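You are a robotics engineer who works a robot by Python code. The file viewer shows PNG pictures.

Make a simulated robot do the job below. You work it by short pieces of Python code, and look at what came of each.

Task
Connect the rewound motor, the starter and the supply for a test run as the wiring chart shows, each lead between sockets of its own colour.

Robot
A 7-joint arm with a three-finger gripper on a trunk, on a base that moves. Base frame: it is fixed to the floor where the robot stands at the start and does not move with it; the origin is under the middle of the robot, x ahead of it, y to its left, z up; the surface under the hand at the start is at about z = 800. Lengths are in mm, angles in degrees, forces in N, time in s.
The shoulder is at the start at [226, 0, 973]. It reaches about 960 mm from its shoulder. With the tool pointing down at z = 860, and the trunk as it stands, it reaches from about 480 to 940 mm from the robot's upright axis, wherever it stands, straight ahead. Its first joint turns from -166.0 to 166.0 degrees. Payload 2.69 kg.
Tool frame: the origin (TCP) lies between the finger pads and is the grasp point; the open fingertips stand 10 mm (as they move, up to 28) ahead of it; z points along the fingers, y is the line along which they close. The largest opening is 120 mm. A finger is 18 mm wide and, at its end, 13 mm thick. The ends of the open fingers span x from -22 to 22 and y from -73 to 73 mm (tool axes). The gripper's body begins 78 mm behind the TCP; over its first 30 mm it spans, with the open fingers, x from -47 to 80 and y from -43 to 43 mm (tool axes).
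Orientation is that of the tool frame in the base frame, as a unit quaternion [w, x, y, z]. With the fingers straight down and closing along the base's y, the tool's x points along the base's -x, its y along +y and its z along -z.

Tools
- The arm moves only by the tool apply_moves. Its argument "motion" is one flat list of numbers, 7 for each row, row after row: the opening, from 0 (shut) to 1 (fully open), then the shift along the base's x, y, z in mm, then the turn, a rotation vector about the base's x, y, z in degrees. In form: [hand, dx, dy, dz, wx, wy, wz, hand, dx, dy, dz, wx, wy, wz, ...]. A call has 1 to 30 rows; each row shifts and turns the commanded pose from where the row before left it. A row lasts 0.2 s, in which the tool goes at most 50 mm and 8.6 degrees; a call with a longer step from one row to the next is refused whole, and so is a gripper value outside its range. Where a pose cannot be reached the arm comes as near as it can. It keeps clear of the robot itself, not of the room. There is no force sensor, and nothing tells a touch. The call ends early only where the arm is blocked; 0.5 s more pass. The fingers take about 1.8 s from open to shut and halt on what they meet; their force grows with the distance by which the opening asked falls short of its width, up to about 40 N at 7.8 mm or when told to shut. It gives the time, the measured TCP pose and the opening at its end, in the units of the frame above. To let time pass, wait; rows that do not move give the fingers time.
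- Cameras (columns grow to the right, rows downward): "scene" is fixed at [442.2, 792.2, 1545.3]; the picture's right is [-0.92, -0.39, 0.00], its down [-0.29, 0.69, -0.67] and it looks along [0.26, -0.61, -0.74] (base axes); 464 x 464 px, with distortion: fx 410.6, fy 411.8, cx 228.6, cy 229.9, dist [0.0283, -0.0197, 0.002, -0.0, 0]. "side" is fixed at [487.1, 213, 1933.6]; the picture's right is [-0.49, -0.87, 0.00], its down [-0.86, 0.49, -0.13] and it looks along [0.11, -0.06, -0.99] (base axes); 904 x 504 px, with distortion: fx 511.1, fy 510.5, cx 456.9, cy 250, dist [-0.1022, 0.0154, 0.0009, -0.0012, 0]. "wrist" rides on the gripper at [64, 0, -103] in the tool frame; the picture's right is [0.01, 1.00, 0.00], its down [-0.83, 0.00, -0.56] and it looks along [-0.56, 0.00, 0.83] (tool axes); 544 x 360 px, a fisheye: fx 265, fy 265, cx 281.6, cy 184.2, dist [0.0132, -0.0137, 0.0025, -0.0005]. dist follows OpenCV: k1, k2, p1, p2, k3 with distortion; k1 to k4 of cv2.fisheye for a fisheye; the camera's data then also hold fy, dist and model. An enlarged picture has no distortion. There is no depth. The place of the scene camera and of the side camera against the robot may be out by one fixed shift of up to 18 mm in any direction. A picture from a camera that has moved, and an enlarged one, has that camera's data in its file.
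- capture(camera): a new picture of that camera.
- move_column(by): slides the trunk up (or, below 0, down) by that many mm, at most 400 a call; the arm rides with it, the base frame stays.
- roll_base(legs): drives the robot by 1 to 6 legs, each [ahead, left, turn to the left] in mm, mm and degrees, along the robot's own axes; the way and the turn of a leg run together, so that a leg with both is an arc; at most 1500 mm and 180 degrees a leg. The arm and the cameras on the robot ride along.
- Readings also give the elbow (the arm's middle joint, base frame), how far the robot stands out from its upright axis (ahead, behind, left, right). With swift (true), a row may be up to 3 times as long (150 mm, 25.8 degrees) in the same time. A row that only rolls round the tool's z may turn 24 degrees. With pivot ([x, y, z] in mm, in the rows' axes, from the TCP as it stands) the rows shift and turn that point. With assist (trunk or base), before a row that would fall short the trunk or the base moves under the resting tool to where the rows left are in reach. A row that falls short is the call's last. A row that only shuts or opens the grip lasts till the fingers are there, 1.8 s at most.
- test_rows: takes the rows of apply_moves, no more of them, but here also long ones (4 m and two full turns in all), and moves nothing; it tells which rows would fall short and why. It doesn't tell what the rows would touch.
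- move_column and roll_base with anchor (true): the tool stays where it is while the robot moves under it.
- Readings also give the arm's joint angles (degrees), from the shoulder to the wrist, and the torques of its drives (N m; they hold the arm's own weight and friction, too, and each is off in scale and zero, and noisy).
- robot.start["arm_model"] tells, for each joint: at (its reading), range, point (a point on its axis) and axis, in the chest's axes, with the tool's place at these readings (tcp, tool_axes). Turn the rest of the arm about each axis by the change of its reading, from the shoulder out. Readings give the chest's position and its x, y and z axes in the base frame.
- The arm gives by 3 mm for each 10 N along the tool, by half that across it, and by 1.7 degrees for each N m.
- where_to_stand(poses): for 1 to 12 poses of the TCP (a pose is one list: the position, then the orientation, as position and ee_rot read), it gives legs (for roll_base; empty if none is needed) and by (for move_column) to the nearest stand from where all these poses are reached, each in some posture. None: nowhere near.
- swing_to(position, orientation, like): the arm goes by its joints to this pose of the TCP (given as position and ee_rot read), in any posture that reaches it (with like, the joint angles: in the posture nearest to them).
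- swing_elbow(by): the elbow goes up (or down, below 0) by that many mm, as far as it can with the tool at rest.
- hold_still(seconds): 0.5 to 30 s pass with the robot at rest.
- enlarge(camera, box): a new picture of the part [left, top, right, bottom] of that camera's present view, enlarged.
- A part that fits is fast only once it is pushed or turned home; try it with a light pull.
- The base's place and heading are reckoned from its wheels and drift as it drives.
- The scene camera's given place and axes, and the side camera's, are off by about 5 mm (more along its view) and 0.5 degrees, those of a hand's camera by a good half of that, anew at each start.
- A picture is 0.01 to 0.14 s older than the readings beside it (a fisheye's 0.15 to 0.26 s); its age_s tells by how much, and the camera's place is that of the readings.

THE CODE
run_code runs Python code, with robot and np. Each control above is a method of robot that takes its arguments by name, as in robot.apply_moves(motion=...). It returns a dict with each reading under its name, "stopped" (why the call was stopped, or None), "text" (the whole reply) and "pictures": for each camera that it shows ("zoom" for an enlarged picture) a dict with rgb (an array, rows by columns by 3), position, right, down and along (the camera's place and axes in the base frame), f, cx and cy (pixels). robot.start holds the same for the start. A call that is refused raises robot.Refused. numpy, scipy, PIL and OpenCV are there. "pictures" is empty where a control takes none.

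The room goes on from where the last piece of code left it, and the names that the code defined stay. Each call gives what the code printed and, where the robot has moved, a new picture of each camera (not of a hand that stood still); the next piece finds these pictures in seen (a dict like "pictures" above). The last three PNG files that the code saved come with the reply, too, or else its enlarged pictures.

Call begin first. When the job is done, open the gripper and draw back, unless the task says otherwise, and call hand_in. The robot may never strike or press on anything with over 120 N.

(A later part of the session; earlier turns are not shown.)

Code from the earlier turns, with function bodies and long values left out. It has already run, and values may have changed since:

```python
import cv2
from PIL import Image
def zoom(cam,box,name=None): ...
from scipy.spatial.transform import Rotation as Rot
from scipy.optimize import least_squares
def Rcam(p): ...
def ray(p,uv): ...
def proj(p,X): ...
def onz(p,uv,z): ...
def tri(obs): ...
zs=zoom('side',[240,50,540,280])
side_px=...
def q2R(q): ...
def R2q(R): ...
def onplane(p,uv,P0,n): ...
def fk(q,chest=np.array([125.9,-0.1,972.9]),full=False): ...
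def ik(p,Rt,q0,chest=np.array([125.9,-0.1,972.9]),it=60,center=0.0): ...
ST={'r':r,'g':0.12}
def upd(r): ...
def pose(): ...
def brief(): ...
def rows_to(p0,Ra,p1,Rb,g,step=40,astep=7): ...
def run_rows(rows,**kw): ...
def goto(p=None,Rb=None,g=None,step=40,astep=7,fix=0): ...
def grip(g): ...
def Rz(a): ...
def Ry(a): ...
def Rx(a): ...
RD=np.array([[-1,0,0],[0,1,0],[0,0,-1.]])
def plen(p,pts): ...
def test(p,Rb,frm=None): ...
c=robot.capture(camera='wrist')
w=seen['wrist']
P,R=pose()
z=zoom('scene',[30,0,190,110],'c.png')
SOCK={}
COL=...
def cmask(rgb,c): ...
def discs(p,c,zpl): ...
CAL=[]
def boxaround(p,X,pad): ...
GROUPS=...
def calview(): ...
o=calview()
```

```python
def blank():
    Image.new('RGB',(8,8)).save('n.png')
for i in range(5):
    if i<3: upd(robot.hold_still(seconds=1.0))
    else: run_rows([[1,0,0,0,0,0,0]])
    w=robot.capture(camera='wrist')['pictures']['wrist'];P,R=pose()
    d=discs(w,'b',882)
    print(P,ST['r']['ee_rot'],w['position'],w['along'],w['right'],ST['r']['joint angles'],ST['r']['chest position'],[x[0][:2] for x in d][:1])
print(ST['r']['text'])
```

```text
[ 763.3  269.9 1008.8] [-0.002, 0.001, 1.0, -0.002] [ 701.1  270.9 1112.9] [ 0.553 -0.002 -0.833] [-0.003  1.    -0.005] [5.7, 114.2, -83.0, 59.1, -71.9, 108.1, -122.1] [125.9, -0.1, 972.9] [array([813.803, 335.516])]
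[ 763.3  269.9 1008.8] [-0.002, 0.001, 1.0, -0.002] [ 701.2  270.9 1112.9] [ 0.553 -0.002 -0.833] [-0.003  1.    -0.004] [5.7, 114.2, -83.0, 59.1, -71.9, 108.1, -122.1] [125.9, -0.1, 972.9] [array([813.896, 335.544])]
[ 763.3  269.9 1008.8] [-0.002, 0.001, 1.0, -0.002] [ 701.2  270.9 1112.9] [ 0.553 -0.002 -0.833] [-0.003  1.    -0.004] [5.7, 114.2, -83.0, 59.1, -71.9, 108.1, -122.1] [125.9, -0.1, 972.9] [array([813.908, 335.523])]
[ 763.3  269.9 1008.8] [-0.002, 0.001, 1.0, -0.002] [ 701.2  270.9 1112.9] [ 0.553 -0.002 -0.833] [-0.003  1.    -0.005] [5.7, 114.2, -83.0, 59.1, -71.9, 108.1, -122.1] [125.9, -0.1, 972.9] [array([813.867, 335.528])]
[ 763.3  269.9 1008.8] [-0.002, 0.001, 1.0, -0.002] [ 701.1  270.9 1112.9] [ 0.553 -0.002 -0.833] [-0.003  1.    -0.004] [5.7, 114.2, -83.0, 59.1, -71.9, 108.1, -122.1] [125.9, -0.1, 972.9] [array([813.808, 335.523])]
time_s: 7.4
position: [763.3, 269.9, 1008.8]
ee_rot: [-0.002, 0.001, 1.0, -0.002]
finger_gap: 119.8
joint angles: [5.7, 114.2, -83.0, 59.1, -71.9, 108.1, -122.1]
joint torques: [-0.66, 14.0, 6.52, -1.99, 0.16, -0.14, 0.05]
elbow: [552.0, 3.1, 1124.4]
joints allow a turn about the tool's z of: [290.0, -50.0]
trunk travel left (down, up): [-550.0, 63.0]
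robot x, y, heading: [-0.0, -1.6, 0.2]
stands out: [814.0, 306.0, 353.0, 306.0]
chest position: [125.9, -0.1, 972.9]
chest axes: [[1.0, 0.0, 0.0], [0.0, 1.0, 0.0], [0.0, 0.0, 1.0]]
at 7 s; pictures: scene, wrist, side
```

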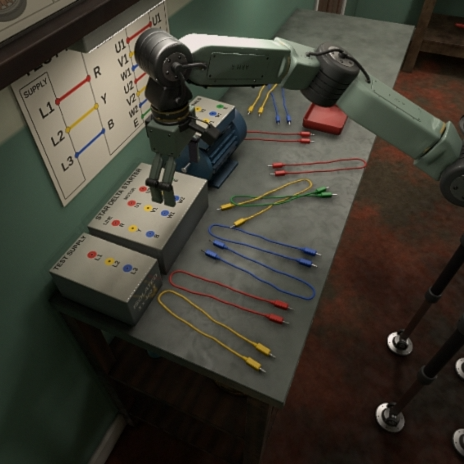

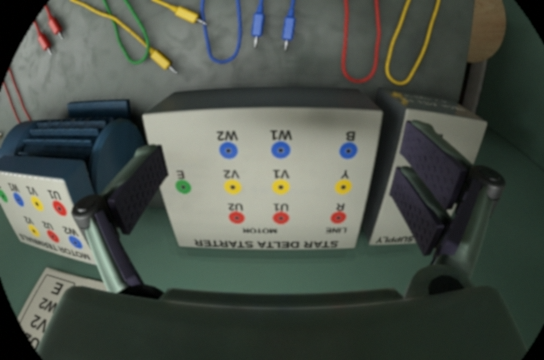

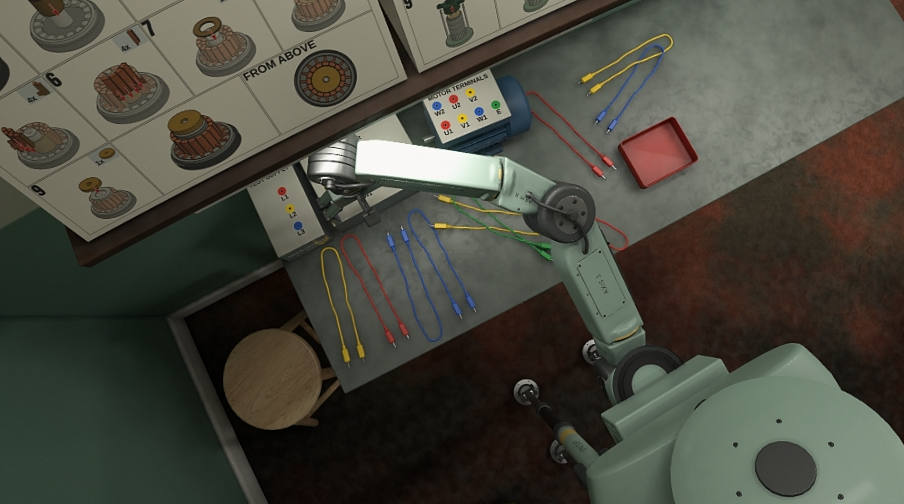

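```python
for k in SOCK: SOCK[k]=SOCK[k]+np.array([0,17,0])
def lookpose(tgt,az,tilt,dist,roll=0):
    # tool z tilted 'tilt' from straight down towards azimuth az; camera on the near side; target on the line 22 deg off tool z
    R=Rz(az)@Ry(-tilt)@RD@Rz(roll)
    d=R@np.array([-np.sin(np.radians(24)),0,np.cos(np.radians(24))])
    C=np.array(tgt,float)-d*dist
    return C-R@np.array([64,0,-103.]),R
views=[([860,370,882],10,15,230,0),([860,370,882],35,30,240,0),([860,270,882],-15,30,230,0),([860,230,882],10,20,220,40),([850,10,972],0,30,220,0),([850,10,972],-25,35,220,0),([850,10,972],15,35,240,30)]
for v in views:
    p,Rb=lookpose(*v);t=test(p,Rb);print(p,p-Rb[:,2]*235,t)
    if 'every row is in reach' not in t: continue
    if v[0][2]>900 and pose()[0][2]<1030: goto([680,200,1070])
    goto(p,Rb);calview()
blank()
```

```text
[804.589 360.229 977.818] [ 744.69   349.668 1204.81 ] every row is in reach
off by [-1.489  0.971  2.282] 0.15806385457118527
[803.1 361.5 979.8] [  63.391   -0.857 -101.67 ] [ 26.593  26.461 -86.918] ['L1', 'L2', 'L3', 'R', 'Y', 'B', 'sV1', 'sW1', 'sU2', 'sV2', 'sW2', 'sE']
[788.538 319.962 965.868] [ 692.288  252.567 1169.384] every row is in reach
off by [ 0.162 -2.262  1.832] 0.23571356942474955
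[788.7 317.9 967.5] [  63.572   -0.617 -100.819] [ 26.511  26.212 -86.962] ['L1', 'L2', 'L3', 'R', 'Y', 'B', 'sU1', 'sV1', 'sW1', 'sU2', 'sV2', 'sW2']
[783.549 290.485 959.99 ] [ 670.052  320.896 1163.506] every row is in reach
off by [ 0.851  2.915 -1.39 ] 0.42579700079146166
[784.2 293.5 958.4] [  62.746   -1.904 -101.997] [ 26.25   26.207 -86.803] ['L2', 'L3', 'R', 'Y', 'B', 'sU1', 'sV1', 'sW1', 'sU2', 'sV2', 'sW2', 'sE']
[806.089 237.126 967.395] [ 726.936  223.169 1188.222] every row is in reach
[806.8 235.  967.1] [  64.371    0.164 -102.396] [ 26.631  26.402 -86.938] ['L1', 'L2', 'R', 'Y', 'B', 'sU1', 'sV1', 'sW1', 'sU2', 'sV2', 'sW2', 'sE']
[ 778.942   10.    1044.112] [ 661.442   10.    1247.628] every row is in reach
off by [-1.3  1.1  2.3] 0.4131418649808676
off by [ 0.858  0.4   -2.312] 0.3273704591444505
[ 779.4   10.1 1041.6] [  63.429   -0.554 -102.123] [ 26.38   26.305 -86.888] ['sU1', 'sV1', 'sU2', 'sV2', 'sW2', 'sE', 'mW2', 'mU2', 'mV2', 'mU1', 'mV1', 'mW1', 'mE']
[ 780.148   42.572 1037.645] [ 657.987   99.537 1230.145] every row is in reach
[ 779.3   43.4 1038.2] [  63.495   -0.372 -101.903] [ 26.369  26.422 -86.863] ['sU2', 'sV2', 'sE', 'mW2', 'mU2', 'mV2', 'mU1', 'mV1', 'mW1', 'mE']
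[ 758.208    2.806 1050.529] [ 628.01   -32.081 1243.029] every row is in reach
[ 758.1    1.2 1050.2] [ 63.08    0.568 -99.898] [ 26.561  26.459 -86.731] ['R', 'Y', 'sU1', 'sV1', 'sU2', 'sV2', 'sE', 'mW2', 'mU2', 'mV2', 'mU1', 'mV1', 'mW1', 'mE']
at 22 s; pictures: scene, wrist, side, n.png
```

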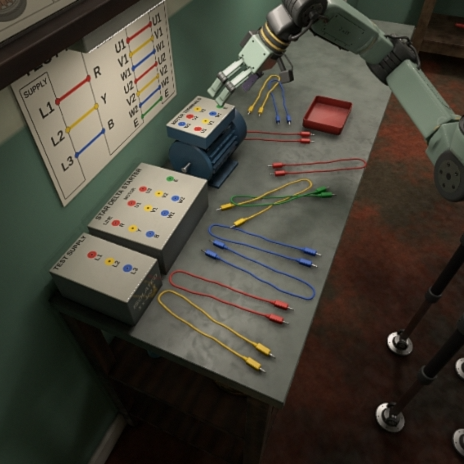

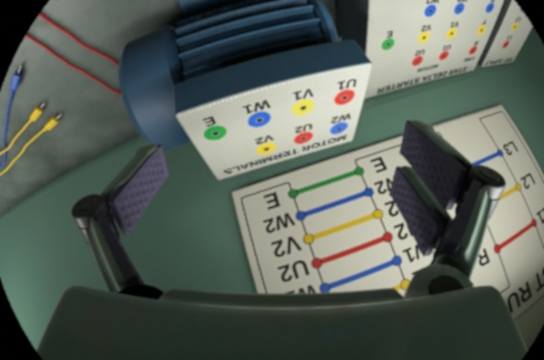

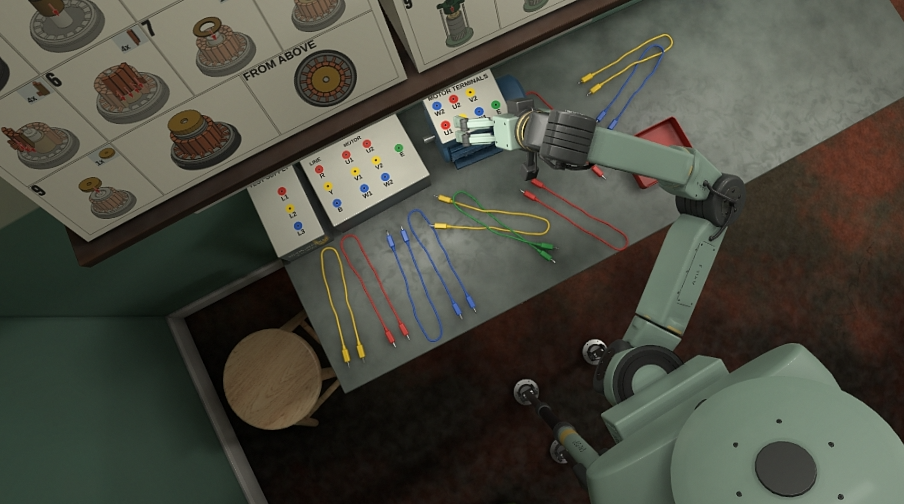

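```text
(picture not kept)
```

```python
keys=list(SOCK)
def ba(mode):
    def f(x):
        dr=Rot.from_rotvec(x[:3]).as_matrix();dt=x[3:6];Xs=x[6:].reshape(-1,3);res=[]
        for c in CAL:
            if mode=='cam': Rc=dr@c['Rc'];C=c['C']+c['Rc'].T@dt
            else: Rc=dr@RCT0@c['R'].T;C=c['P']+c['R']@(np.array([64,0,-103.])+dt)
            for k,o in c['obs'].items():
                v=Rc@(Xs[keys.index(k)]-C);res+=list(np.cross(v/np.linalg.norm(v),o[0])*230)
        return np.array(res)
    s=least_squares(f,np.r_[np.zeros(6),np.array([SOCK[k] for k in keys]).ravel()],loss='soft_l1',f_scale=0.3)
    print(mode,np.degrees(s.x[:3]),s.x[3:6],'rms',np.sqrt(np.mean(s.fun**2)*3),np.abs(s.fun).max());return s
RCT0=Rot.from_matrix([c['Rc']@c['R'] for c in CAL]).mean().as_matrix();print(RCT0)
s1=ba('cam');s2=ba('tcp')
for i,k in enumerate(keys):print(k,s1.x[6:].reshape(-1,3)[i],s2.x[6:].reshape(-1,3)[i])
for c in CAL:
    p,Rf=fk(c['J'],np.array(c['chest']));print((c['C']-p)@Rf,(c['C']-c['P'])@c['R'])
```

```text
[[ 0.005  1.     0.   ]
 [-0.831  0.004 -0.556]
 [-0.556  0.003  0.831]]
cam [-0.662  0.44  -0.417] [0.324 5.227 2.114] rms 0.531643603786277 1.2276011964962008
tcp [ 0.303  0.251 -0.244] [-1.734  0.36   0.827] rms 0.6810219554774483 1.5442756137751368
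L1 [897.507 426.075 886.632] [898.046 428.333 885.25 ]
L2 [855.222 427.485 887.049] [854.731 429.392 886.099]
L3 [813.506 429.357 886.759] [811.495 430.223 886.995]
R [899.29  333.832 886.971] [899.086 335.073 887.093]
Y [857.186 334.165 887.467] [857.001 335.334 886.827]
B [815.117 334.246 887.939] [814.642 335.256 886.415]
sU1 [898.738 268.48  887.095] [897.836 269.186 887.96 ]
sV1 [856.895 268.81  887.467] [856.287 269.519 887.332]
sW1 [814.736 269.041 888.009] [814.578 269.512 886.416]
sU2 [898.331 218.594 887.398] [897.775 219.386 887.986]
sV2 [856.329 218.846 887.828] [855.773 219.461 887.743]
sW2 [814.505 218.911 887.957] [814.02  219.337 887.143]
sE [855.96  163.882 887.947] [855.644 164.702 888.009]
mW2 [865.557  61.671 973.063] [866.338  63.218 972.096]
mU2 [861.085  26.122 973.508] [862.448  27.245 972.2  ]
mV2 [856.615  -9.188 974.056] [858.586  -8.708 972.349]
mU1 [822.213  66.383 973.513] [822.245  67.799 972.029]
mV1 [817.795  30.812 974.081] [818.361  31.885 972.158]
mW1 [813.561  -4.515 974.506] [814.655  -4.052 972.154]
mE [809.36  -39.735 974.906] [811.014 -40.17  972.092]
[  61.719   -0.915 -103.208] [  62.518    0.559 -103.854]
[  62.825   -0.41  -102.454] [  63.391   -0.857 -101.67 ]
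[  63.433    0.047 -101.931] [  63.572   -0.617 -100.819]
[  62.445   -1.468 -102.963] [  62.746   -1.904 -101.997]
[  63.425    0.446 -102.838] [  64.371    0.164 -102.396]
[  63.2     -1.246 -101.804] [  63.429   -0.554 -102.123]
[  65.338    0.373 -102.531] [  63.495   -0.372 -101.903]
[  63.945    0.633 -100.749] [ 63.08    0.568 -99.898]
at 22 s; pictures: none, as the robot has not moved
```

```python
grp={k:{'L':0,'m':2}.get(k[0],1) for k in keys}
def f(x):
    dr=Rot.from_rotvec(x[:3]).as_matrix();dt=x[3:6];zz=x[6:9];xy=x[9:49].reshape(-1,2);V=x[49:].reshape(-1,6);res=[]
    for c,v6 in zip(CAL,V):
        Rt=Rot.from_rotvec(v6[:3]).as_matrix()@c['R'];Pt=c['P']+v6[3:]
        Rc=dr@RCT0@Rt.T;C=Pt+Rt@(np.array([64,0,-103.])+dt)
        for k,o in c['obs'].items():
            X=np.r_[xy[keys.index(k)],zz[grp[k]]];v=Rc@(X-C);res+=list(np.cross(v/np.linalg.norm(v),o[0])*230/0.1)
        res+=list(v6[3:]/0.8)+list(np.degrees(v6[:3])/0.15)
        Rr=c['Rc'].T@RCT0;Pr=c['C']-Rr@CT0
        res+=list((Pr-Pt)/0.8)+list(Rot.from_matrix(Rr@Rt.T).as_rotvec(degrees=True)/0.15)
    res+=list(dt/2.0)+list(np.degrees(x[:3])/0.3)
    return np.array(res)
CT0=np.array([64,0,-103.])
x0=np.r_[np.zeros(6),887,887,973,s2.x[6:].reshape(-1,3)[:,:2].ravel(),np.zeros(6*len(CAL))]
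s=least_squares(f,x0,loss='soft_l1',f_scale=2)
print(np.degrees(s.x[:3]),s.x[3:6],s.x[6:9],np.sqrt(np.mean(s.fun**2)))
print(np.c_[np.degrees(s.x[49:].reshape(-1,6)[:,:3]),s.x[49:].reshape(-1,6)[:,3:]])
RCT=Rot.from_rotvec(s.x[:3]).as_matrix()@RCT0;CT=CT0+s.x[3:6]
for i,k in enumerate(keys):SOCK[k]=np.r_[s.x[9:49].reshape(-1,2)[i],s.x[6+grp[k]]];print(k,SOCK[k])
for c,v6 in zip(CAL,s.x[49:].reshape(-1,6)):
    Rt=Rot.from_rotvec(v6[:3]).as_matrix()@c['R'];Pt=c['P']+v6[3:];Rr=c['Rc'].T@RCT0;Pr=c['C']-Rr@CT0;p,Rf=fk(c['J'],np.array(c['chest']))
    print('cam',Pr-Pt,Rot.from_matrix(Rr@Rt.T).as_rotvec(degrees=True),'fk',p-Pt,Rot.from_matrix(Rf@Rt.T).as_rotvec(degrees=True))
```

```text
[-0.011  0.127 -0.317] [-2.766 -0.235  0.494] [887.362 887.498 972.515] 0.3579402059883457
[[ 0.049 -0.001 -0.015  1.05   0.835  0.454]
 [-0.014 -0.026 -0.047  0.631 -0.754 -1.04 ]
 [ 0.02  -0.025  0.09   0.691  0.38  -1.168]
 [-0.031  0.102 -0.034 -0.052 -1.26   0.021]
 [ 0.113 -0.046 -0.025 -0.133  0.124 -0.125]
 [ 0.004  0.021 -0.032  0.352 -0.348 -0.022]
 [-0.057 -0.003 -0.046  1.087 -0.547 -0.073]
 [-0.046 -0.03   0.013  1.007  0.271 -1.242]]
L1 [895.238 425.953 887.362]
L2 [853.229 427.377 887.362]
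L3 [811.217 428.777 887.362]
R [897.904 334.552 887.498]
Y [855.928 334.584 887.498]
B [813.961 334.601 887.498]
sU1 [897.876 269.518 887.498]
sV1 [855.871 269.555 887.498]
sW1 [813.88  269.596 887.498]
sU2 [897.815 219.567 887.498]
sV2 [855.825 219.619 887.498]
sW2 [813.846 219.663 887.498]
sE [855.835 164.747 887.498]
mW2 [865.805  62.688 972.515]
mU2 [862.051  26.948 972.515]
mV2 [858.325  -8.775 972.515]
mU1 [822.142  67.206 972.515]
mV1 [818.392  31.485 972.515]
mW1 [814.66   -4.225 972.515]
mE [810.916 -40.004 972.515]
cam [ 0.567 -0.361  0.473] [-0.082 -0.071 -0.007] fk [-1.817  0.759  0.205] [-0.035 -0.014  0.101]
cam [0.631 0.107 0.118] [ 0.086 -0.095 -0.004] fk [-0.782  0.068  0.205] [ 0.026 -0.02  -0.09 ]
cam [ 0.676  0.064 -0.66 ] [ 0.045  0.17  -0.055] fk [ 0.117 -0.713  0.208] [ 0.008 -0.003 -0.131]
cam [ 0.864 -0.951 -0.71 ] [-0.013  0.155  0.078] fk [-0.012  0.651 -1.257] [-0.066  0.061  0.013]
cam [ 0.282  0.218 -0.304] [-0.068 -0.101 -0.032] fk [-0.639  0.022 -0.566] [-0.094  0.021 -0.071]
cam [ 0.481 -0.253 -0.636] [-0.019  0.079  0.016] fk [-0.802  1.027  0.011] [-0.058  0.071  0.054]
cam [-0.402 -0.399 -0.596] [ 0.003  0.061 -0.026] fk [ 0.252 -1.014  0.619] [0.025 0.014 0.008]
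cam [ 1.675  0.404 -0.438] [-0.069 -0.094  0.025] fk [ 0.165 -0.595  0.985] [ 0.041  0.015 -0.079]
at 22 s; pictures: none, as the robot has not moved
```

```python
FIX={}
def regfixed(cam,off0):
    w=robot.capture(camera=cam)['pictures'][cam];obs={}
    for G in GROUPS:
        z=zoom(cam,boxaround(w,[SOCK[k]-off0 for k in G],22))
        for k in G:
            zp=SOCK[k][2]-off0[2]
            d=[x for x in discs(z,COL[k],zp) if np.linalg.norm(x[0]-(SOCK[k]-off0))<19]
            if d:
                d=min(d,key=lambda x:np.linalg.norm(x[0]-(SOCK[k]-off0)));v=d[0]-z['position'];obs[k]=v/np.linalg.norm(v)
    def f(x):
        dR=Rot.from_rotvec(x[:3]).as_matrix();res=[]
        for k,v in obs.items():
            u=SOCK[k]-(w['position']+x[3:]);res+=list(np.cross(u,dR@v)/0.15)
        return np.r_[res,np.degrees(x[:3])/0.5,x[3:]/15]
    s=least_squares(f,np.zeros(6),loss='soft_l1',f_scale=2)
    print(cam,len(obs),np.degrees(s.x[:3]),s.x[3:],np.sqrt(np.mean(s.fun[:-6]**2)*3)*0.15)
    FIX[cam]=(Rot.from_rotvec(s.x[:3]).as_matrix(),s.x[3:])
regfixed('scene',np.array([-5,15,5.]));regfixed('side',np.array([-3,16,5.]))
def cor(p,cam):
    p=dict(p)
    if cam=='wrist':
        P,R=pose();Rr=Rcam(p).T@RCT0;Pr=p['position']-Rr@CT0
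        Rt=Rot.from_matrix([R,Rr]).mean().as_matrix();Pt=0.4*P+0.6*Pr
        return setpose(p,Pt,Rt)
    dR,dt=FIX[cam]
    for k in('right','down','along'):p[k]=dR@p[k]
    p['position']=p['position']+dt;return p
def setpose(p,Pt,Rt):
    p=dict(p);Rc=RCT@Rt.T;p['position']=Pt+Rt@CT;p['right'],p['down'],p['along']=Rc;p['P']=Pt;p['R']=Rt;return p
def cap(cam):return cor(robot.capture(camera=cam)['pictures'][cam],cam)
def zm(cam,X,pad,name=None,w=None):
    if w is None:w=cap(cam)
    z=cor(zoom(cam,boxaround(w,X,pad),name),cam);return z
sc=cap('scene');sd=cap('side')
print(tri([(sd,(345,392)),(sc,(284,403))]))
za=zm('scene',[[520,500,800],[530,440,800]],18,'a.png');zb=zm('side',[[520,500,800],[530,440,800]],22,'b.png')
```

```text
scene 15 [ 0.41  -0.432 -0.911] [  0.819   3.41  -11.182] 0.10099730188234914
side 19 [0.484 0.071 0.285] [ 1.139  6.905 -3.084] 0.09082232090094858
(array([457.805, 525.416, 793.142]), array([2.035, 2.035]))
at 22 s; pictures: a.png, b.png
```

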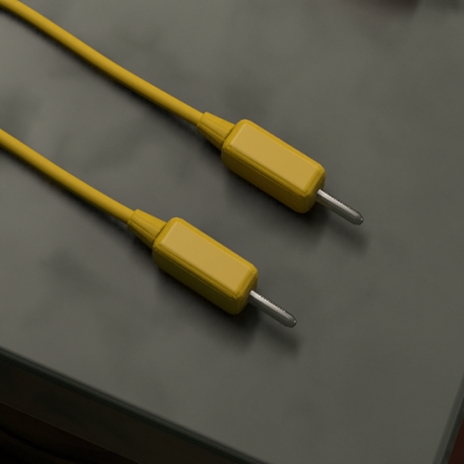

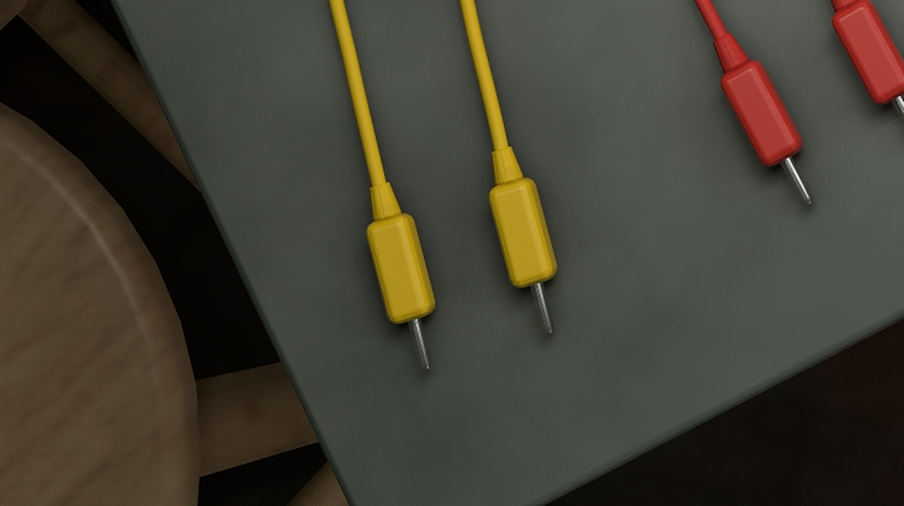

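```python
print('tip',*tri([(za,(296,323)),(zb,(428,369))]));print('tip',*tri([(za,(363,221)),(zb,(550,333))]))
print('cone',*tri([(za,(131,216)),(zb,(380,185))]));print('cone',*tri([(za,(201,120)),(zb,(501,149))]))
print('pinbase',*tri([(za,(251,296)),(zb,(415,319))]));print('pinbase',*tri([(za,(318,195)),(zb,(537,283))]))
X=onz(zb,[(367,230),(413,221),(388,215),(412,321),(428,369),(380,185),(409,321),(421,318)],802)
print([np.linalg.norm(X[i]-X[j]) for i,j in[(0,1),(2,3),(3,4),(2,5),(6,7)]])
Image.fromarray(sd['rgb']).resize((1356,756),Image.LANCZOS).crop((330,30,1130,620)).save('a.png')
```

```text
tip [501.211 489.7   802.623] [0.273 0.273]
tip [493.622 456.721 802.703] [0.347 0.347]
cone [550.842 478.478 803.143] [0.158 0.158]
cone [543.192 445.58  802.933] [0.126 0.126]
pinbase [514.531 486.859 801.799] [0.292 0.292]
pinbase [507.027 453.816 801.869] [0.275 0.275]
[np.float64(12.542922549709134), np.float64(28.852801565848402), np.float64(13.414686150872463), np.float64(8.285898195839613), np.float64(3.2954955327524096)]
at 22 s; pictures: a.png
```

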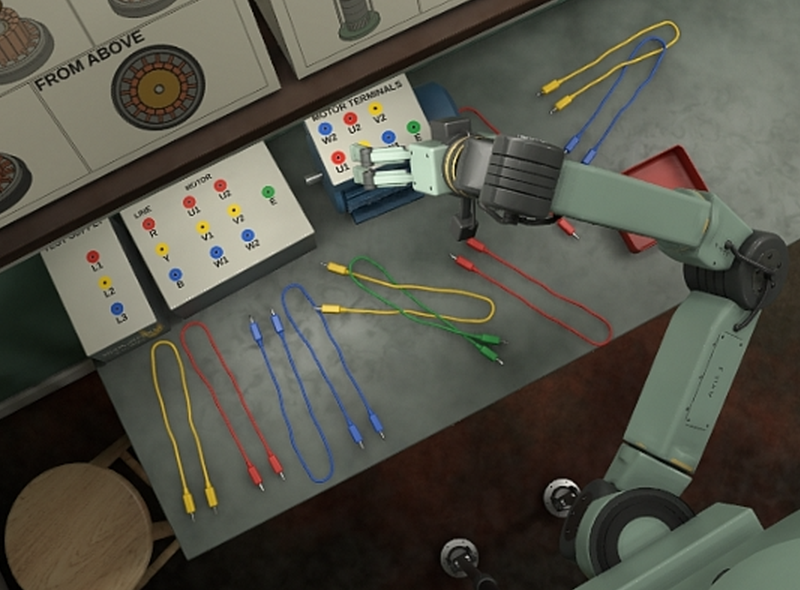

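```python
ZT=797.5
def sdf(L):
    # plug frame: x along pin, origin at the body's front face
    q=np.abs(L-np.array([-14,0,0]))-np.array([12,4,4])
    box=np.linalg.norm(np.maximum(q,0),axis=-1)+np.minimum(q.max(-1),0)-2
    rr=np.hypot(L[...,1],L[...,2]);t=np.clip((-28-L[...,0])/9,0,1)
    cone=np.maximum(rr-(3.9-1.3*t),np.abs(L[...,0]+32)-5)
    return np.minimum(box,cone)
def contour(p,c,F,Rp,rad=24,n=160):
    m=cmask(p['rgb'],c).astype(np.uint8);m=cv2.morphologyEx(m,cv2.MORPH_CLOSE,np.ones((3,3),np.uint8))
    cs,_=cv2.findContours(m,cv2.RETR_EXTERNAL,cv2.CHAIN_APPROX_NONE)
    cs=[k[:,0,:] for k in cs if len(k)>25]
    if not cs:return np.zeros((0,3))
    k=np.concatenate(cs).astype(float);k=k[(k.min(1)>1)&(k[:,0]<m.shape[1]-2)&(k[:,1]<m.shape[0]-2)]
    if len(k)<3:return np.zeros((0,3))
    d=ray(p,k);cen=F-14*Rp[:,0];d=d[np.linalg.norm(np.cross(d,cen-p['position']),axis=1)<rad]
    return d[::max(1,len(d)//n)]
TS=np.linspace(-24,24,49)
def silres(p,d,F,Rp):
    t0=d@(F-16*Rp[:,0]-p['position']);X=p['position']+d[:,None,:]*(t0[:,None]+TS)[...,None]
    L=(X-F)@Rp;s=sdf(L);i=s.argmin(1);return s.min(1),L[np.arange(len(d)),i]
def flatR(yaw):return Rz(yaw)
def fitflat(ps,c,F,yaw,freez=False,verbose=True):
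    x=np.array([F[0],F[1],yaw,F[2] if freez else ZT+6])
    for it,(rad,fs) in enumerate([(24,2.5),(21,0.7),(21,0.3)]):
        Fp=np.array([x[0],x[1],x[3]]);ds=[contour(p,c,Fp,Rz(x[2]),rad) for p in ps]
        ds=[d[silres(p,d,Fp,Rz(x[2]))[1][:,0]>-34] if len(d) else d for p,d in zip(ps,ds)]
        def f(y):
            Fp=np.array([y[0],y[1],y[3] if freez else ZT+6])
            return np.concatenate([silres(p,d,Fp,Rz(y[2]))[0] for p,d in zip(ps,ds) if len(d)]+[[(y[3]-x[3])*1e-3]])
        s=least_squares(f,x,loss='cauchy',f_scale=fs,diff_step=1e-4);x=s.x
    if verbose:print('fit',x,'med',np.median(np.abs(s.fun)).round(2),'mean',np.median(s.fun).round(2),'inl',np.mean(np.abs(s.fun)<0.6).round(2),len(s.fun))
    return np.array([x[0],x[1],x[3] if freez else ZT+6]),x[2]
def overlay(p,plugs=(),pts=(),lines=()):
    im=np.ascontiguousarray(p['rgb']).copy()
    for F,Rp in plugs:
        g=np.array([[x,y,z] for x in(-26,-2) for y in(-4,4) for z in(-4,4)],float)
        sp=np.random.RandomState(0).randn(150,3);sp=2*sp/np.linalg.norm(sp,axis=1)[:,None]
        uv=proj(p,F+(g[:,None]+sp).reshape(-1,3)@Rp.T);h=cv2.convexHull((uv*16).astype(np.int32))
        cv2.polylines(im,[h],True,(255,0,255),1,cv2.LINE_AA,4)
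        t=proj(p,F+14*Rp[:,0]);cv2.circle(im,tuple((t*16).astype(int).tolist()),40,(255,0,255),1,cv2.LINE_AA,4)
    for X in pts:
        t=proj(p,X);cv2.drawMarker(im,tuple(t.round().astype(int).tolist()),(0,255,255),cv2.MARKER_CROSS,9,1)
    for L in lines:
        cv2.polylines(im,[(proj(p,L)*16).astype(np.int32)],False,(0,255,255),1,cv2.LINE_AA,4)
    return im
def montage(ims,name='m.png',h=400):
    out=[cv2.resize(i,(int(i.shape[1]*h/i.shape[0]),h),interpolation=cv2.INTER_AREA) for i in ims]
    Image.fromarray(np.concatenate(out,1)).save(name)
def findplugs(p,cols='rybg'):
    # blobs wider than a cable, seen from above
    out=[];s=p['f']/np.linalg.norm(onz(p,(p['rgb'].shape[1]/2,p['rgb'].shape[0]/2),ZT)-p['position'])
    for c in cols:
        m=cmask(p['rgb'],c).astype(np.uint8);k=int(round(8.5*s))|1
        o=cv2.morphologyEx(m,cv2.MORPH_OPEN,cv2.getStructuringElement(cv2.MORPH_ELLIPSE,(k,k)))
        n,lab,st,ce=cv2.connectedComponentsWithStats(o)
        for i in range(1,n):
            A=st[i,4]/s**2
            if not 200<A<620:continue
            ys,xs=np.nonzero(lab==i);X=onz(p,np.c_[xs,ys],ZT+6);cen=X.mean(0);w,v=np.linalg.eigh(np.cov(X[:,:2].T))
            if w[1]<2.2*w[0]:continue
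            a=np.r_[v[:,1],0];sc=[]
            for sg in(1,-1):
                uv=proj(p,[cen-sg*a*t for t in(18,20,22,25)]).round().astype(int)
                sc.append(sum(m[min(max(u[1],0),m.shape[0]-1),min(max(u[0],0),m.shape[1]-1)] for u in uv))
            if sc[1]>sc[0]:a=-a
            out.append((c,cen+14.5*a,np.degrees(np.arctan2(a[1],a[0]))))
    return out
allp=[]
for box in([300,180,580,380],[420,130,660,290],[540,10,720,190]):
    z=cor(zoom('side',box),'side')
    for c,F,yw in findplugs(z):
        if all(np.linalg.norm(F-o[1])>10 for o in allp):allp.append((c,F,yw));print(c,F,round(yw))
ims=[]
for c,F,yw in allp:
    if c=='g':
        za=zm('scene',[F],16);zb=zm('side',[F],16);F,yw=fitflat([za,zb],c,F,yw,True);ims+=[overlay(za,[(F,Rz(yw))]),overlay(zb,[(F,Rz(yw))])[:,200:700]]
montage(ims,h=300)
```

```text
r [670.063 -66.804 803.5  ] 35
r [654.7   -38.124 803.5  ] 31
r [504.641 345.767 803.5  ] 180
r [505.267 379.778 803.5  ] 180
y [739.244 135.341 803.5  ] 43
y [687.149 175.508 803.5  ] 57
y [508.366 453.344 803.5  ] 168
y [516.044 486.542 803.5  ] 167
b [485.165 188.801 803.5  ] 179
b [487.15 222.46 803.5 ] 179
g [514.157 -32.851 803.5  ] -131
g [495.428 -14.015 803.5  ] -154
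r [ 644.37  -340.344  803.5  ] 83
r [ 582.568 -423.746  803.5  ] 160
r [ 603.175 -214.811  803.5  ] -163
r [ 535.92  -286.096  803.5  ] -180
y [ 822.515 -297.185  803.5  ] 93
y [ 789.204 -300.947  803.5  ] 98
b [ 723.349 -276.351  803.5  ] 109
fit [ 514.463  -30.361 -131.826  802.456] med 0.92 mean -0.15 inl 0.4 322
fit [ 494.749  -13.853 -153.71   804.856] med 1.14 mean -0.28 inl 0.35 389
at 22 s; pictures: m.png
```

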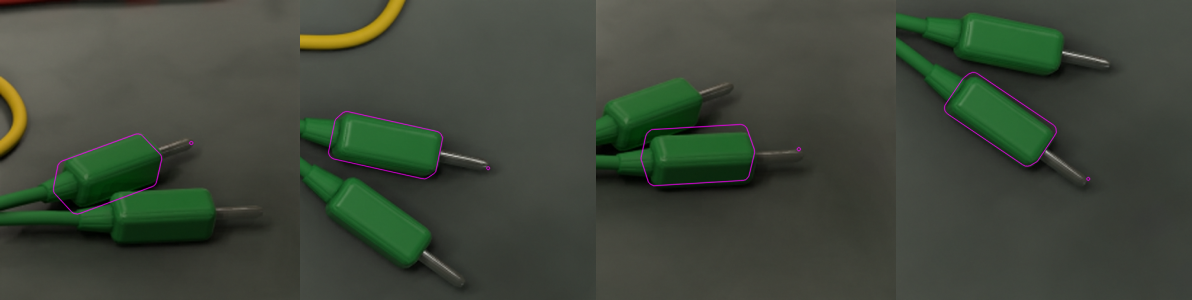

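```python
PHI=14.
def Rtool(a,u,phi=None):
    ph=np.radians(PHI if phi is None else phi);z=np.sin(ph)*a-np.cos(ph)*u;x=-np.cos(ph)*a-np.sin(ph)*u
    return np.c_[x,np.cross(z,x),z]
UP=np.array([0,0,1.])
def pickpose(F,yaw,m=0.5,c=1.0,phi=None):
    ph=np.radians(PHI if phi is None else phi);a=Rz(yaw)[:,0]
    al=-m-22*np.cos(ph)-27*np.sin(ph);be=c-6+22*np.sin(ph)+27*np.cos(ph)
    return F+al*a+be*UP,Rtool(a,UP,phi)
def Rins(az,phi=None):return Rtool(-UP,-Rz(az)[:,0],phi)
w=cap('wrist');print('wall',*tri([(w,(293,193)),(sc,(85+307*130/464-10,349*130/464))]))
F0=np.array([505.3,379.8,803.5]);p,Rb=pickpose(F0,180);print(p,Rb)
goto([620,100,1060])
def path(poses,step=100,astep=20):
    p0,Ra=pose();rows=[]
    for p,Rb in poses:
        rows+=rows_to(p0,Ra,p,Rb,ST['g'],step,astep);p0,Ra=np.array(p,float),Rb
    return rows
def tpath(poses):return robot.test_rows(motion=[float(x) for row in path(poses,150,30) for x in row])['text']
brief()
for sg in(1,-1):
    print(sg,tpath([([580,250,1000],Rz(90*sg)@RD),(p+[0,0,80],Rb),(p,Rb),(p+[0,0,150],Rb),([750,400,1000],Rins(0)),([870,426,920],Rins(0))]))
```

```text
wall [953.49   -0.605 986.312] [0.747 0.747]
[533.678 379.8   830.02 ] [[ 0.97  -0.    -0.242]
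 [-0.    -1.     0.   ]
 [-0.242  0.    -0.97 ]]
pos [618.7, 100.3, 1059.3] q [0.279, 0.126, 0.945, 0.112] gap 119.8 J [52.6, 105.4, -46.0, 126.3, -82.8, 99.8, -86.1] elbow [452.7, -256.6, 1091.8] chest [126.5, -0.5, 973.3] base [-0.0, -1.6, 0.2] stopped None
1 would fall short: row 4, 5, 6, 7, 8, 9, 10, 11, 12, 13, 14 (row 4: joint 6, 7 at its end (1 is at the shoulder); short by 6.0 mm and 5.0 degrees; another posture of the arm reaches the last pose; with assist the robot looks for a place from which the rows are in reach)
-1 every row is in reach
at 23 s; pictures: scene, wrist, side
```

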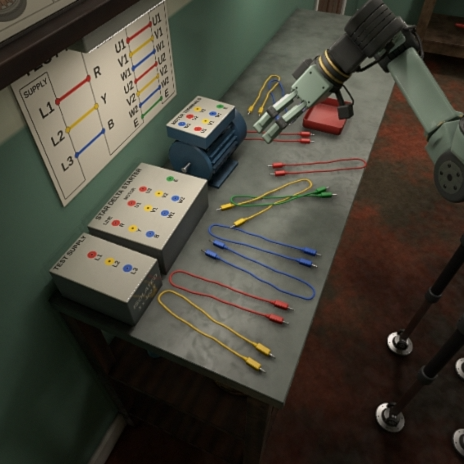

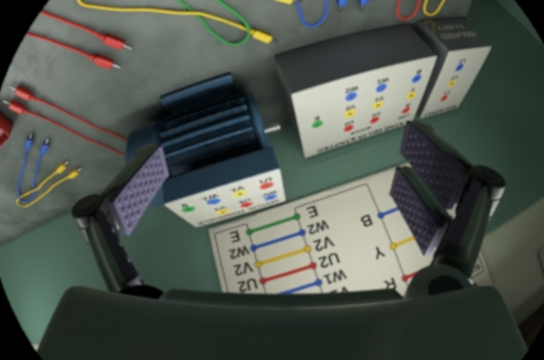

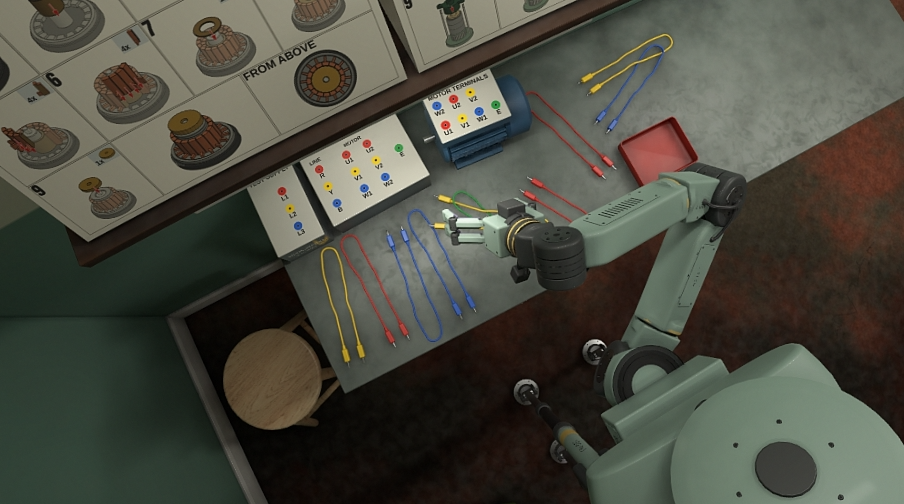

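```python
def settle(t=0.5):upd(robot.hold_still(seconds=t))
def gopath(poses,step=40,astep=7,g=None,st=True):
    if g is not None:ST['g']=g
    t=tpath(poses)
    if 'every row is in reach' not in t:print('NOT RUN:',t);return False
    ok=run_rows(path(poses,step,astep))
    if st:settle()
    P,R=pose();e=np.linalg.norm(P-poses[-1][0])
    if e>4:print('off',P-poses[-1][0])
    return ok and e<6
gopath([([580,250,1000],Rz(-90)@RD),(p+[0,0,60],Rb)],g=0.19);brief()
def fitshow(F,yaw,c,cams=('wrist',),freez=False):
    ps=[zm(k,[F+14*Rz(yaw)[:,0],F-40*Rz(yaw)[:,0]],{'wrist':32,'scene':8,'side':8}[k]) for k in cams]
    F,yaw=fitflat(ps,c,F,yaw,freez);return F,yaw,ps
F1,y1,ps=fitshow(F0,180,'r');ims=[overlay(ps[0],[(F1,Rz(y1))])]
F2,y2,ps=fitshow(F0,180,'r',('wrist',),True);ims+=[overlay(ps[0],[(F2,Rz(y2))])]
F3,y3,ps=fitshow(F0,180,'r',('wrist','scene'),True);ims+=[overlay(ps[1],[(F3,Rz(y3))])]
montage(ims)
```

```text
pos [535.3, 379.7, 892.3] q [-0.001, 0.993, 0.002, -0.118] gap 22.3 J [2.7, 110.6, -87.7, 93.1, -55.6, 90.7, 91.0] elbow [566.4, 19.7, 1102.0] chest [126.4, -0.4, 973.1] base [-0.0, -1.6, 0.2] stopped None
fit [502.982 380.476 181.06  803.5  ] med 0.34 mean -0.34 inl 0.75 203
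fit [495.659 380.976 179.82  792.807] med 0.07 mean 0.0 inl 0.95 193
fit [503.622 381.338 179.05  804.362] med 0.42 mean -0.42 inl 0.59 415
at 29 s; pictures: scene, wrist, side, m.png
```

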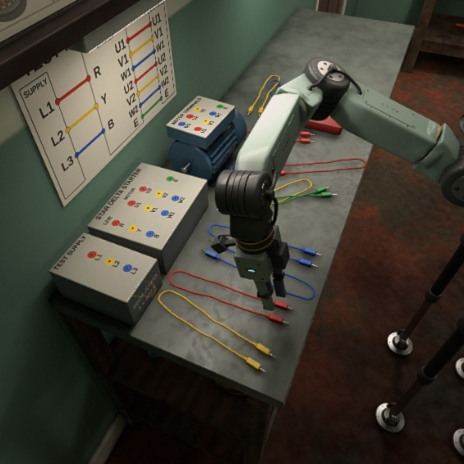

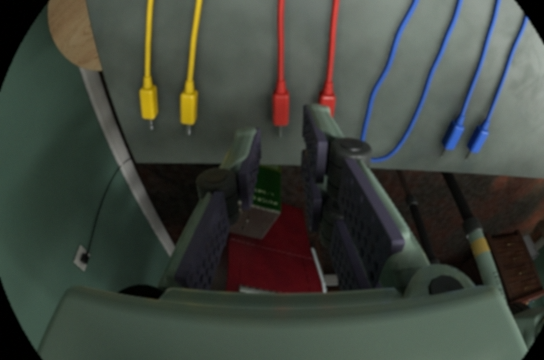

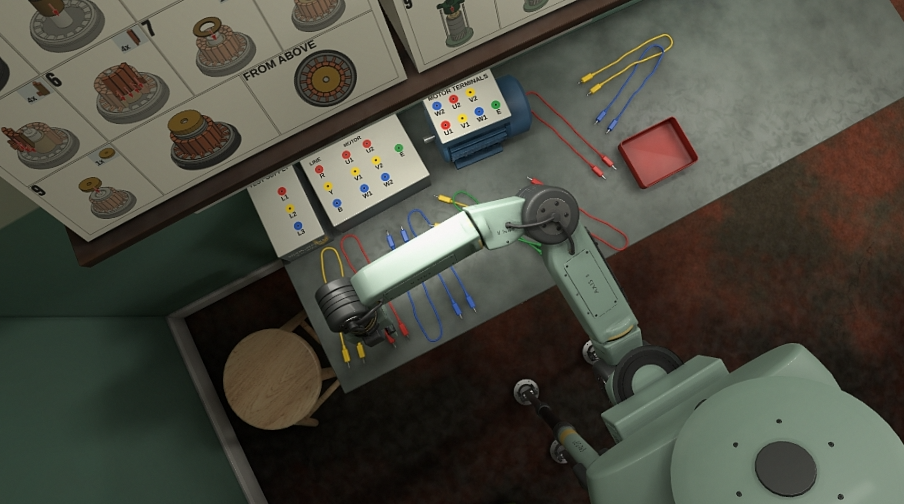

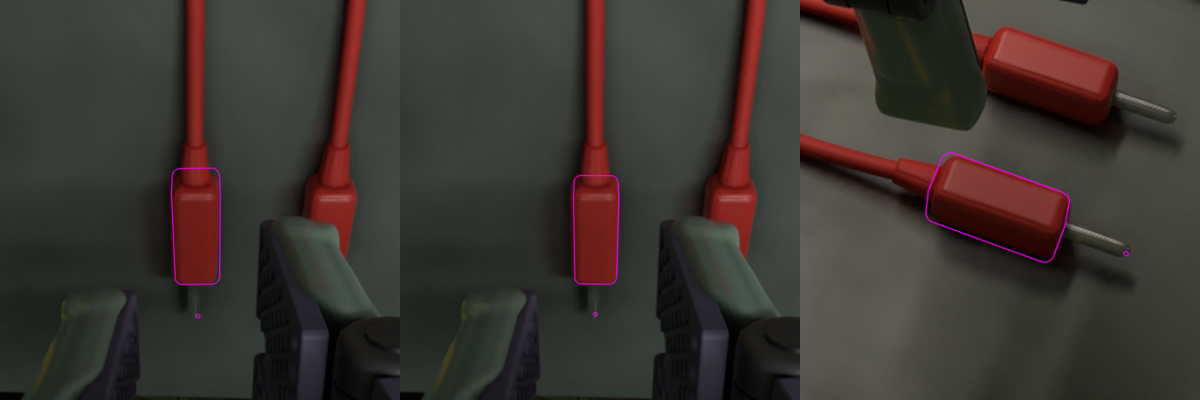

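```python
views=[]
Fy=np.array([508.4,453.3,803.5])
for dp in([0,0,0],[0,70,0],[-50,35,-10],[45,40,10],[0,-40,10]):
    if any(dp):gopath([(p+[0,0,60]+dp,Rb)])
    w=cap('wrist')
    views.append([zm('wrist',[F+14*Rz(yw)[:,0],F-40*Rz(yw)[:,0]],25,w=w) if proj(w,F)[1]>25 else None for F,yw in((F1,180),(Fy,168))])
DIM=dict(L=28.,W=12.,H=12.,r=2.)
def sdf(L):
    d=DIM;q=np.abs(L-np.array([-d['L']/2,0,0]))-(np.array([d['L'],d['W'],d['H']])/2-d['r'])
    box=np.linalg.norm(np.maximum(q,0),axis=-1)+np.minimum(q.max(-1),0)-d['r']
    rr=np.hypot(L[...,1],L[...,2]);t=np.clip((-28-L[...,0])/9,0,1)
    cone=np.maximum(rr-(3.7-1.3*t),np.abs(L[...,0]+32)-5)
    return np.minimum(box,cone)
for j,(F,yw,c) in enumerate(((F1,180,'r'),(Fy,168,'y'))):
    ps=[v[j] for v in views if v[j] is not None];F,yw=fitflat(ps,c,F,yw,True)
    ds=[contour(q,c,F,Rz(yw),21) for q in ps];ds=[d[silres(q,d,F,Rz(yw))[1][:,0]>-29] for q,d in zip(ps,ds)]
    def f(x):
        DIM.update(L=x[4],W=x[5],H=x[6],r=x[7]);o=x[8:].reshape(-1,3)
        return np.concatenate([silres(q,d,x[:3]+oo,Rz(x[3]))[0] for q,d,oo in zip(ps,ds,o)]+[o.ravel()*0.3])
    s=least_squares(f,np.r_[F,yw,28,11.5,11.5,2,np.zeros(3*len(ps))],loss='cauchy',f_scale=0.2)
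    print(s.x[:8],np.median(np.abs(s.fun)),s.x[8:]);DIM=dict(L=28.,W=12.,H=12.,r=2.)
blank()
```

```text
fit [502.125 381.201 178.884 802.11 ] med 0.34 mean -0.31 inl 0.7 788
[518.817 386.667 832.591 177.013  27.858  13.192   0.449   1.541] 0.10301854668394284 [ -0.217  -5.101   0.199   0.26    6.115   0.06   -6.194   0.039  -0.328  -0.      0.     -0.     11.228 -15.291  19.286]
fit [506.243 455.205 166.239 802.874] med 0.35 mean -0.33 inl 0.72 778
[508.432 453.693 807.082 167.181  26.861  11.395  11.528   2.619] 0.051365233044012415 [-0.02  -0.018  0.013 -4.911  0.886 -8.012 -0.228 -0.07  -0.366  0.     0.     0.     0.465 -1.643  0.862]
at 35 s; pictures: scene, wrist, side, n.png
```

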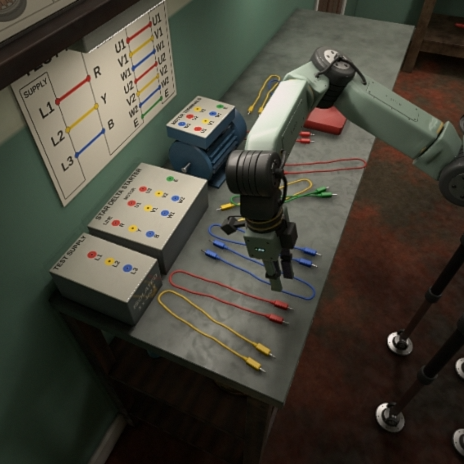

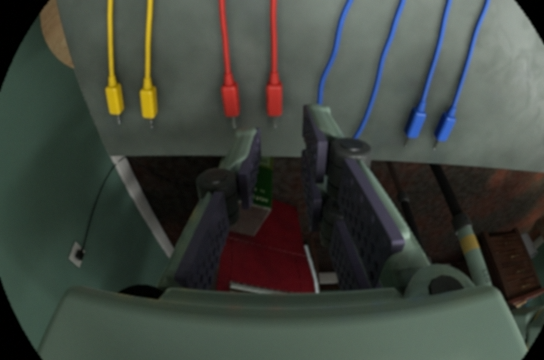

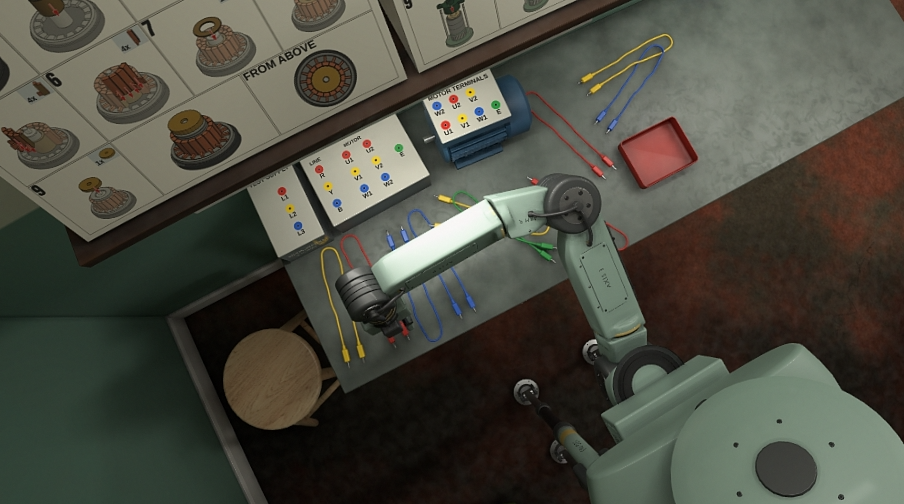

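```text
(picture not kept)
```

```python
def rob(r,s):return np.sign(r)*s*np.sqrt(np.log1p((r/s)**2))
for j,(F,yw,c) in enumerate(((F1,180,'r'),(Fy,168,'y'))):
    ps=[v[j] for v in views if v[j] is not None];F,yw=fitflat(ps,c,F,yw,True)
    ds=[contour(q,c,F,Rz(yw),21) for q in ps];ds=[d[silres(q,d,F,Rz(yw))[1][:,0]>-29] for q,d in zip(ps,ds)]
    def f(x):
        DIM.update(L=x[4],W=x[5],H=x[5],r=x[6]);o=x[7:].reshape(-1,3)
        return np.concatenate([rob(silres(q,d,x[:3]+oo,Rz(x[3]))[0],0.2) for q,d,oo in zip(ps,ds,o)]+[o.ravel()*0.4])
    s=least_squares(f,np.r_[F,yw,28,11.5,2,np.zeros(3*len(ps))])
    print(s.x[:7],np.median(np.abs(s.fun)),s.x[7:]);DIM=dict(L=28.,W=12.,H=12.,r=2.)
q=views[-1][0];montage([q['rgb'],cmask(q['rgb'],'r')[...,None].repeat(3,2).astype(np.uint8)*255],h=544)
```

```text
fit [502.125 381.201 178.884 802.11 ] med 0.34 mean -0.31 inl 0.7 788
[503.465 380.734 804.557 179.664  27.256  11.317   2.707] 0.08362555232715405 [-0.498  0.238 -0.088 -0.061  0.38  -0.46  -0.246  0.025 -1.255 -0.    -0.    -0.     0.804 -0.644  1.803]
fit [506.243 455.205 166.239 802.874] med 0.35 mean -0.33 inl 0.72 778
[507.146 454.15  804.643 167.288  26.924  11.407   2.32 ] 0.0635127665822269 [ 0.052  0.342  0.443 -0.833  0.369 -1.527  0.428 -0.104  0.265 -0.    -0.    -0.     0.353 -0.607  0.818]
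at 35 s; pictures: m.png
```

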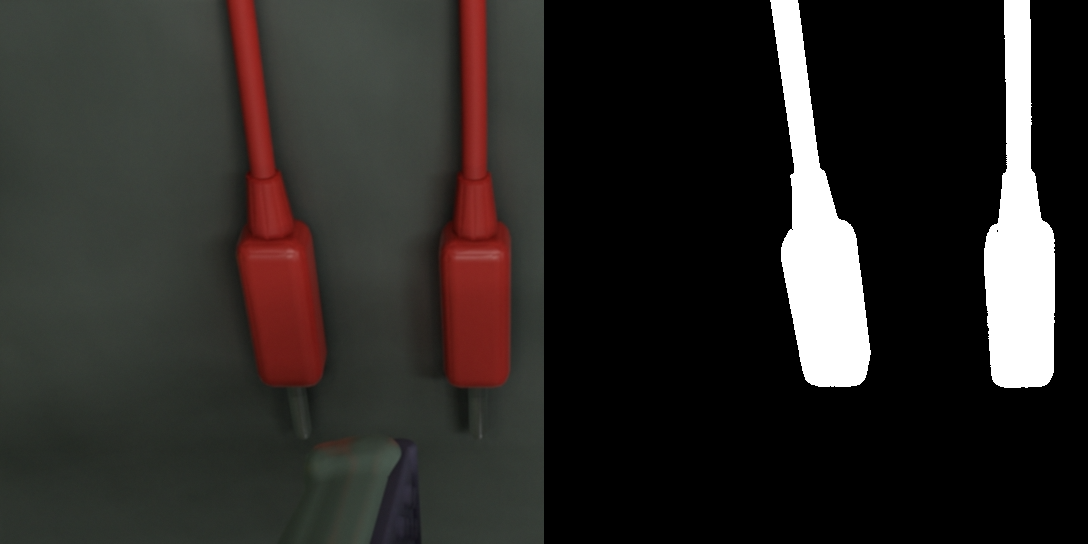

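```python
DIM=dict(L=27.4,W=11.5,H=11.5,r=2.3)
def nudge(d,w=(0,0,0),n=1,t=0.5,**kw):
    ok=run_rows([[ST['g'],*(np.array(d,float)/n),*(np.array(w,float)/n)]]*n,**kw)
    if t:settle(t)
    return ok
def best():
    w=cap('wrist');return w['P'],w['R']
def goabs(p,Rb,step=40,astep=7):
    P,R=best();ok=run_rows(rows_to(P,R,p,Rb,ST['g'],step,astep));settle();return ok
F=np.array([503,381,803.5]);yw=179.6
p,Rb=pickpose(F,yw)
goabs(p+[0,0,25],Rb)
F,yw,ps=fitshow(F,yw,'r');p,Rb=pickpose(F,yw);goabs(p+[0,0,5],Rb,step=10)
ims=[]
for i in range(5):
    w=cap('wrist')
    if i==0:P0,R0_=w['P'],w['R'];Fi=F
    z=setpose(zoom('wrist',[235,100,330,200]),P0,R0_)
    Fi,yi=fitflat([z],'r',Fi,yw,False,False)
    print(i,w['P']-p,Fi-F,round(yi,2),ST['r']['joint torques'])
    if i in(0,4):ims.append(overlay(z,[(Fi,Rz(yi))]))
    if i<4:nudge([0,0,-1.5])
ims.append(zm('scene',[F],25)['rgb'])
montage(ims)
```

```text
fit [504.127 380.136 179.547 803.5  ] med 0.3 mean -0.29 inl 0.68 179
0 [-1.107  0.975  4.718] [-9.248  2.332  0.   ] 177.23 [-0.79, 11.4, 8.64, -1.91, 0.41, -0.11, 0.06]
1 [-1.042 -0.004  3.093] [-10.784   2.166   0.   ] 177.61 [-0.89, 11.21, 8.92, -1.88, 0.43, -0.06, 0.08]
2 [-0.544  0.629  2.092] [-19.242   2.692   0.   ] 177.03 [-0.62, 11.25, 8.52, -1.72, 0.35, -0.16, 0.07]
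3 [-0.51   0.674  2.117] [-19.909   2.385   0.   ] 177.93 [-0.88, 11.13, 7.72, -1.74, 0.32, -0.14, 0.03]
4 [-0.3    0.261  2.503] [-18.491   2.099   0.   ] 178.65 [-1.05, 10.25, 6.59, -1.25, 0.2, -0.29, 0.08]
at 41 s; pictures: scene, wrist, side, m.png
```

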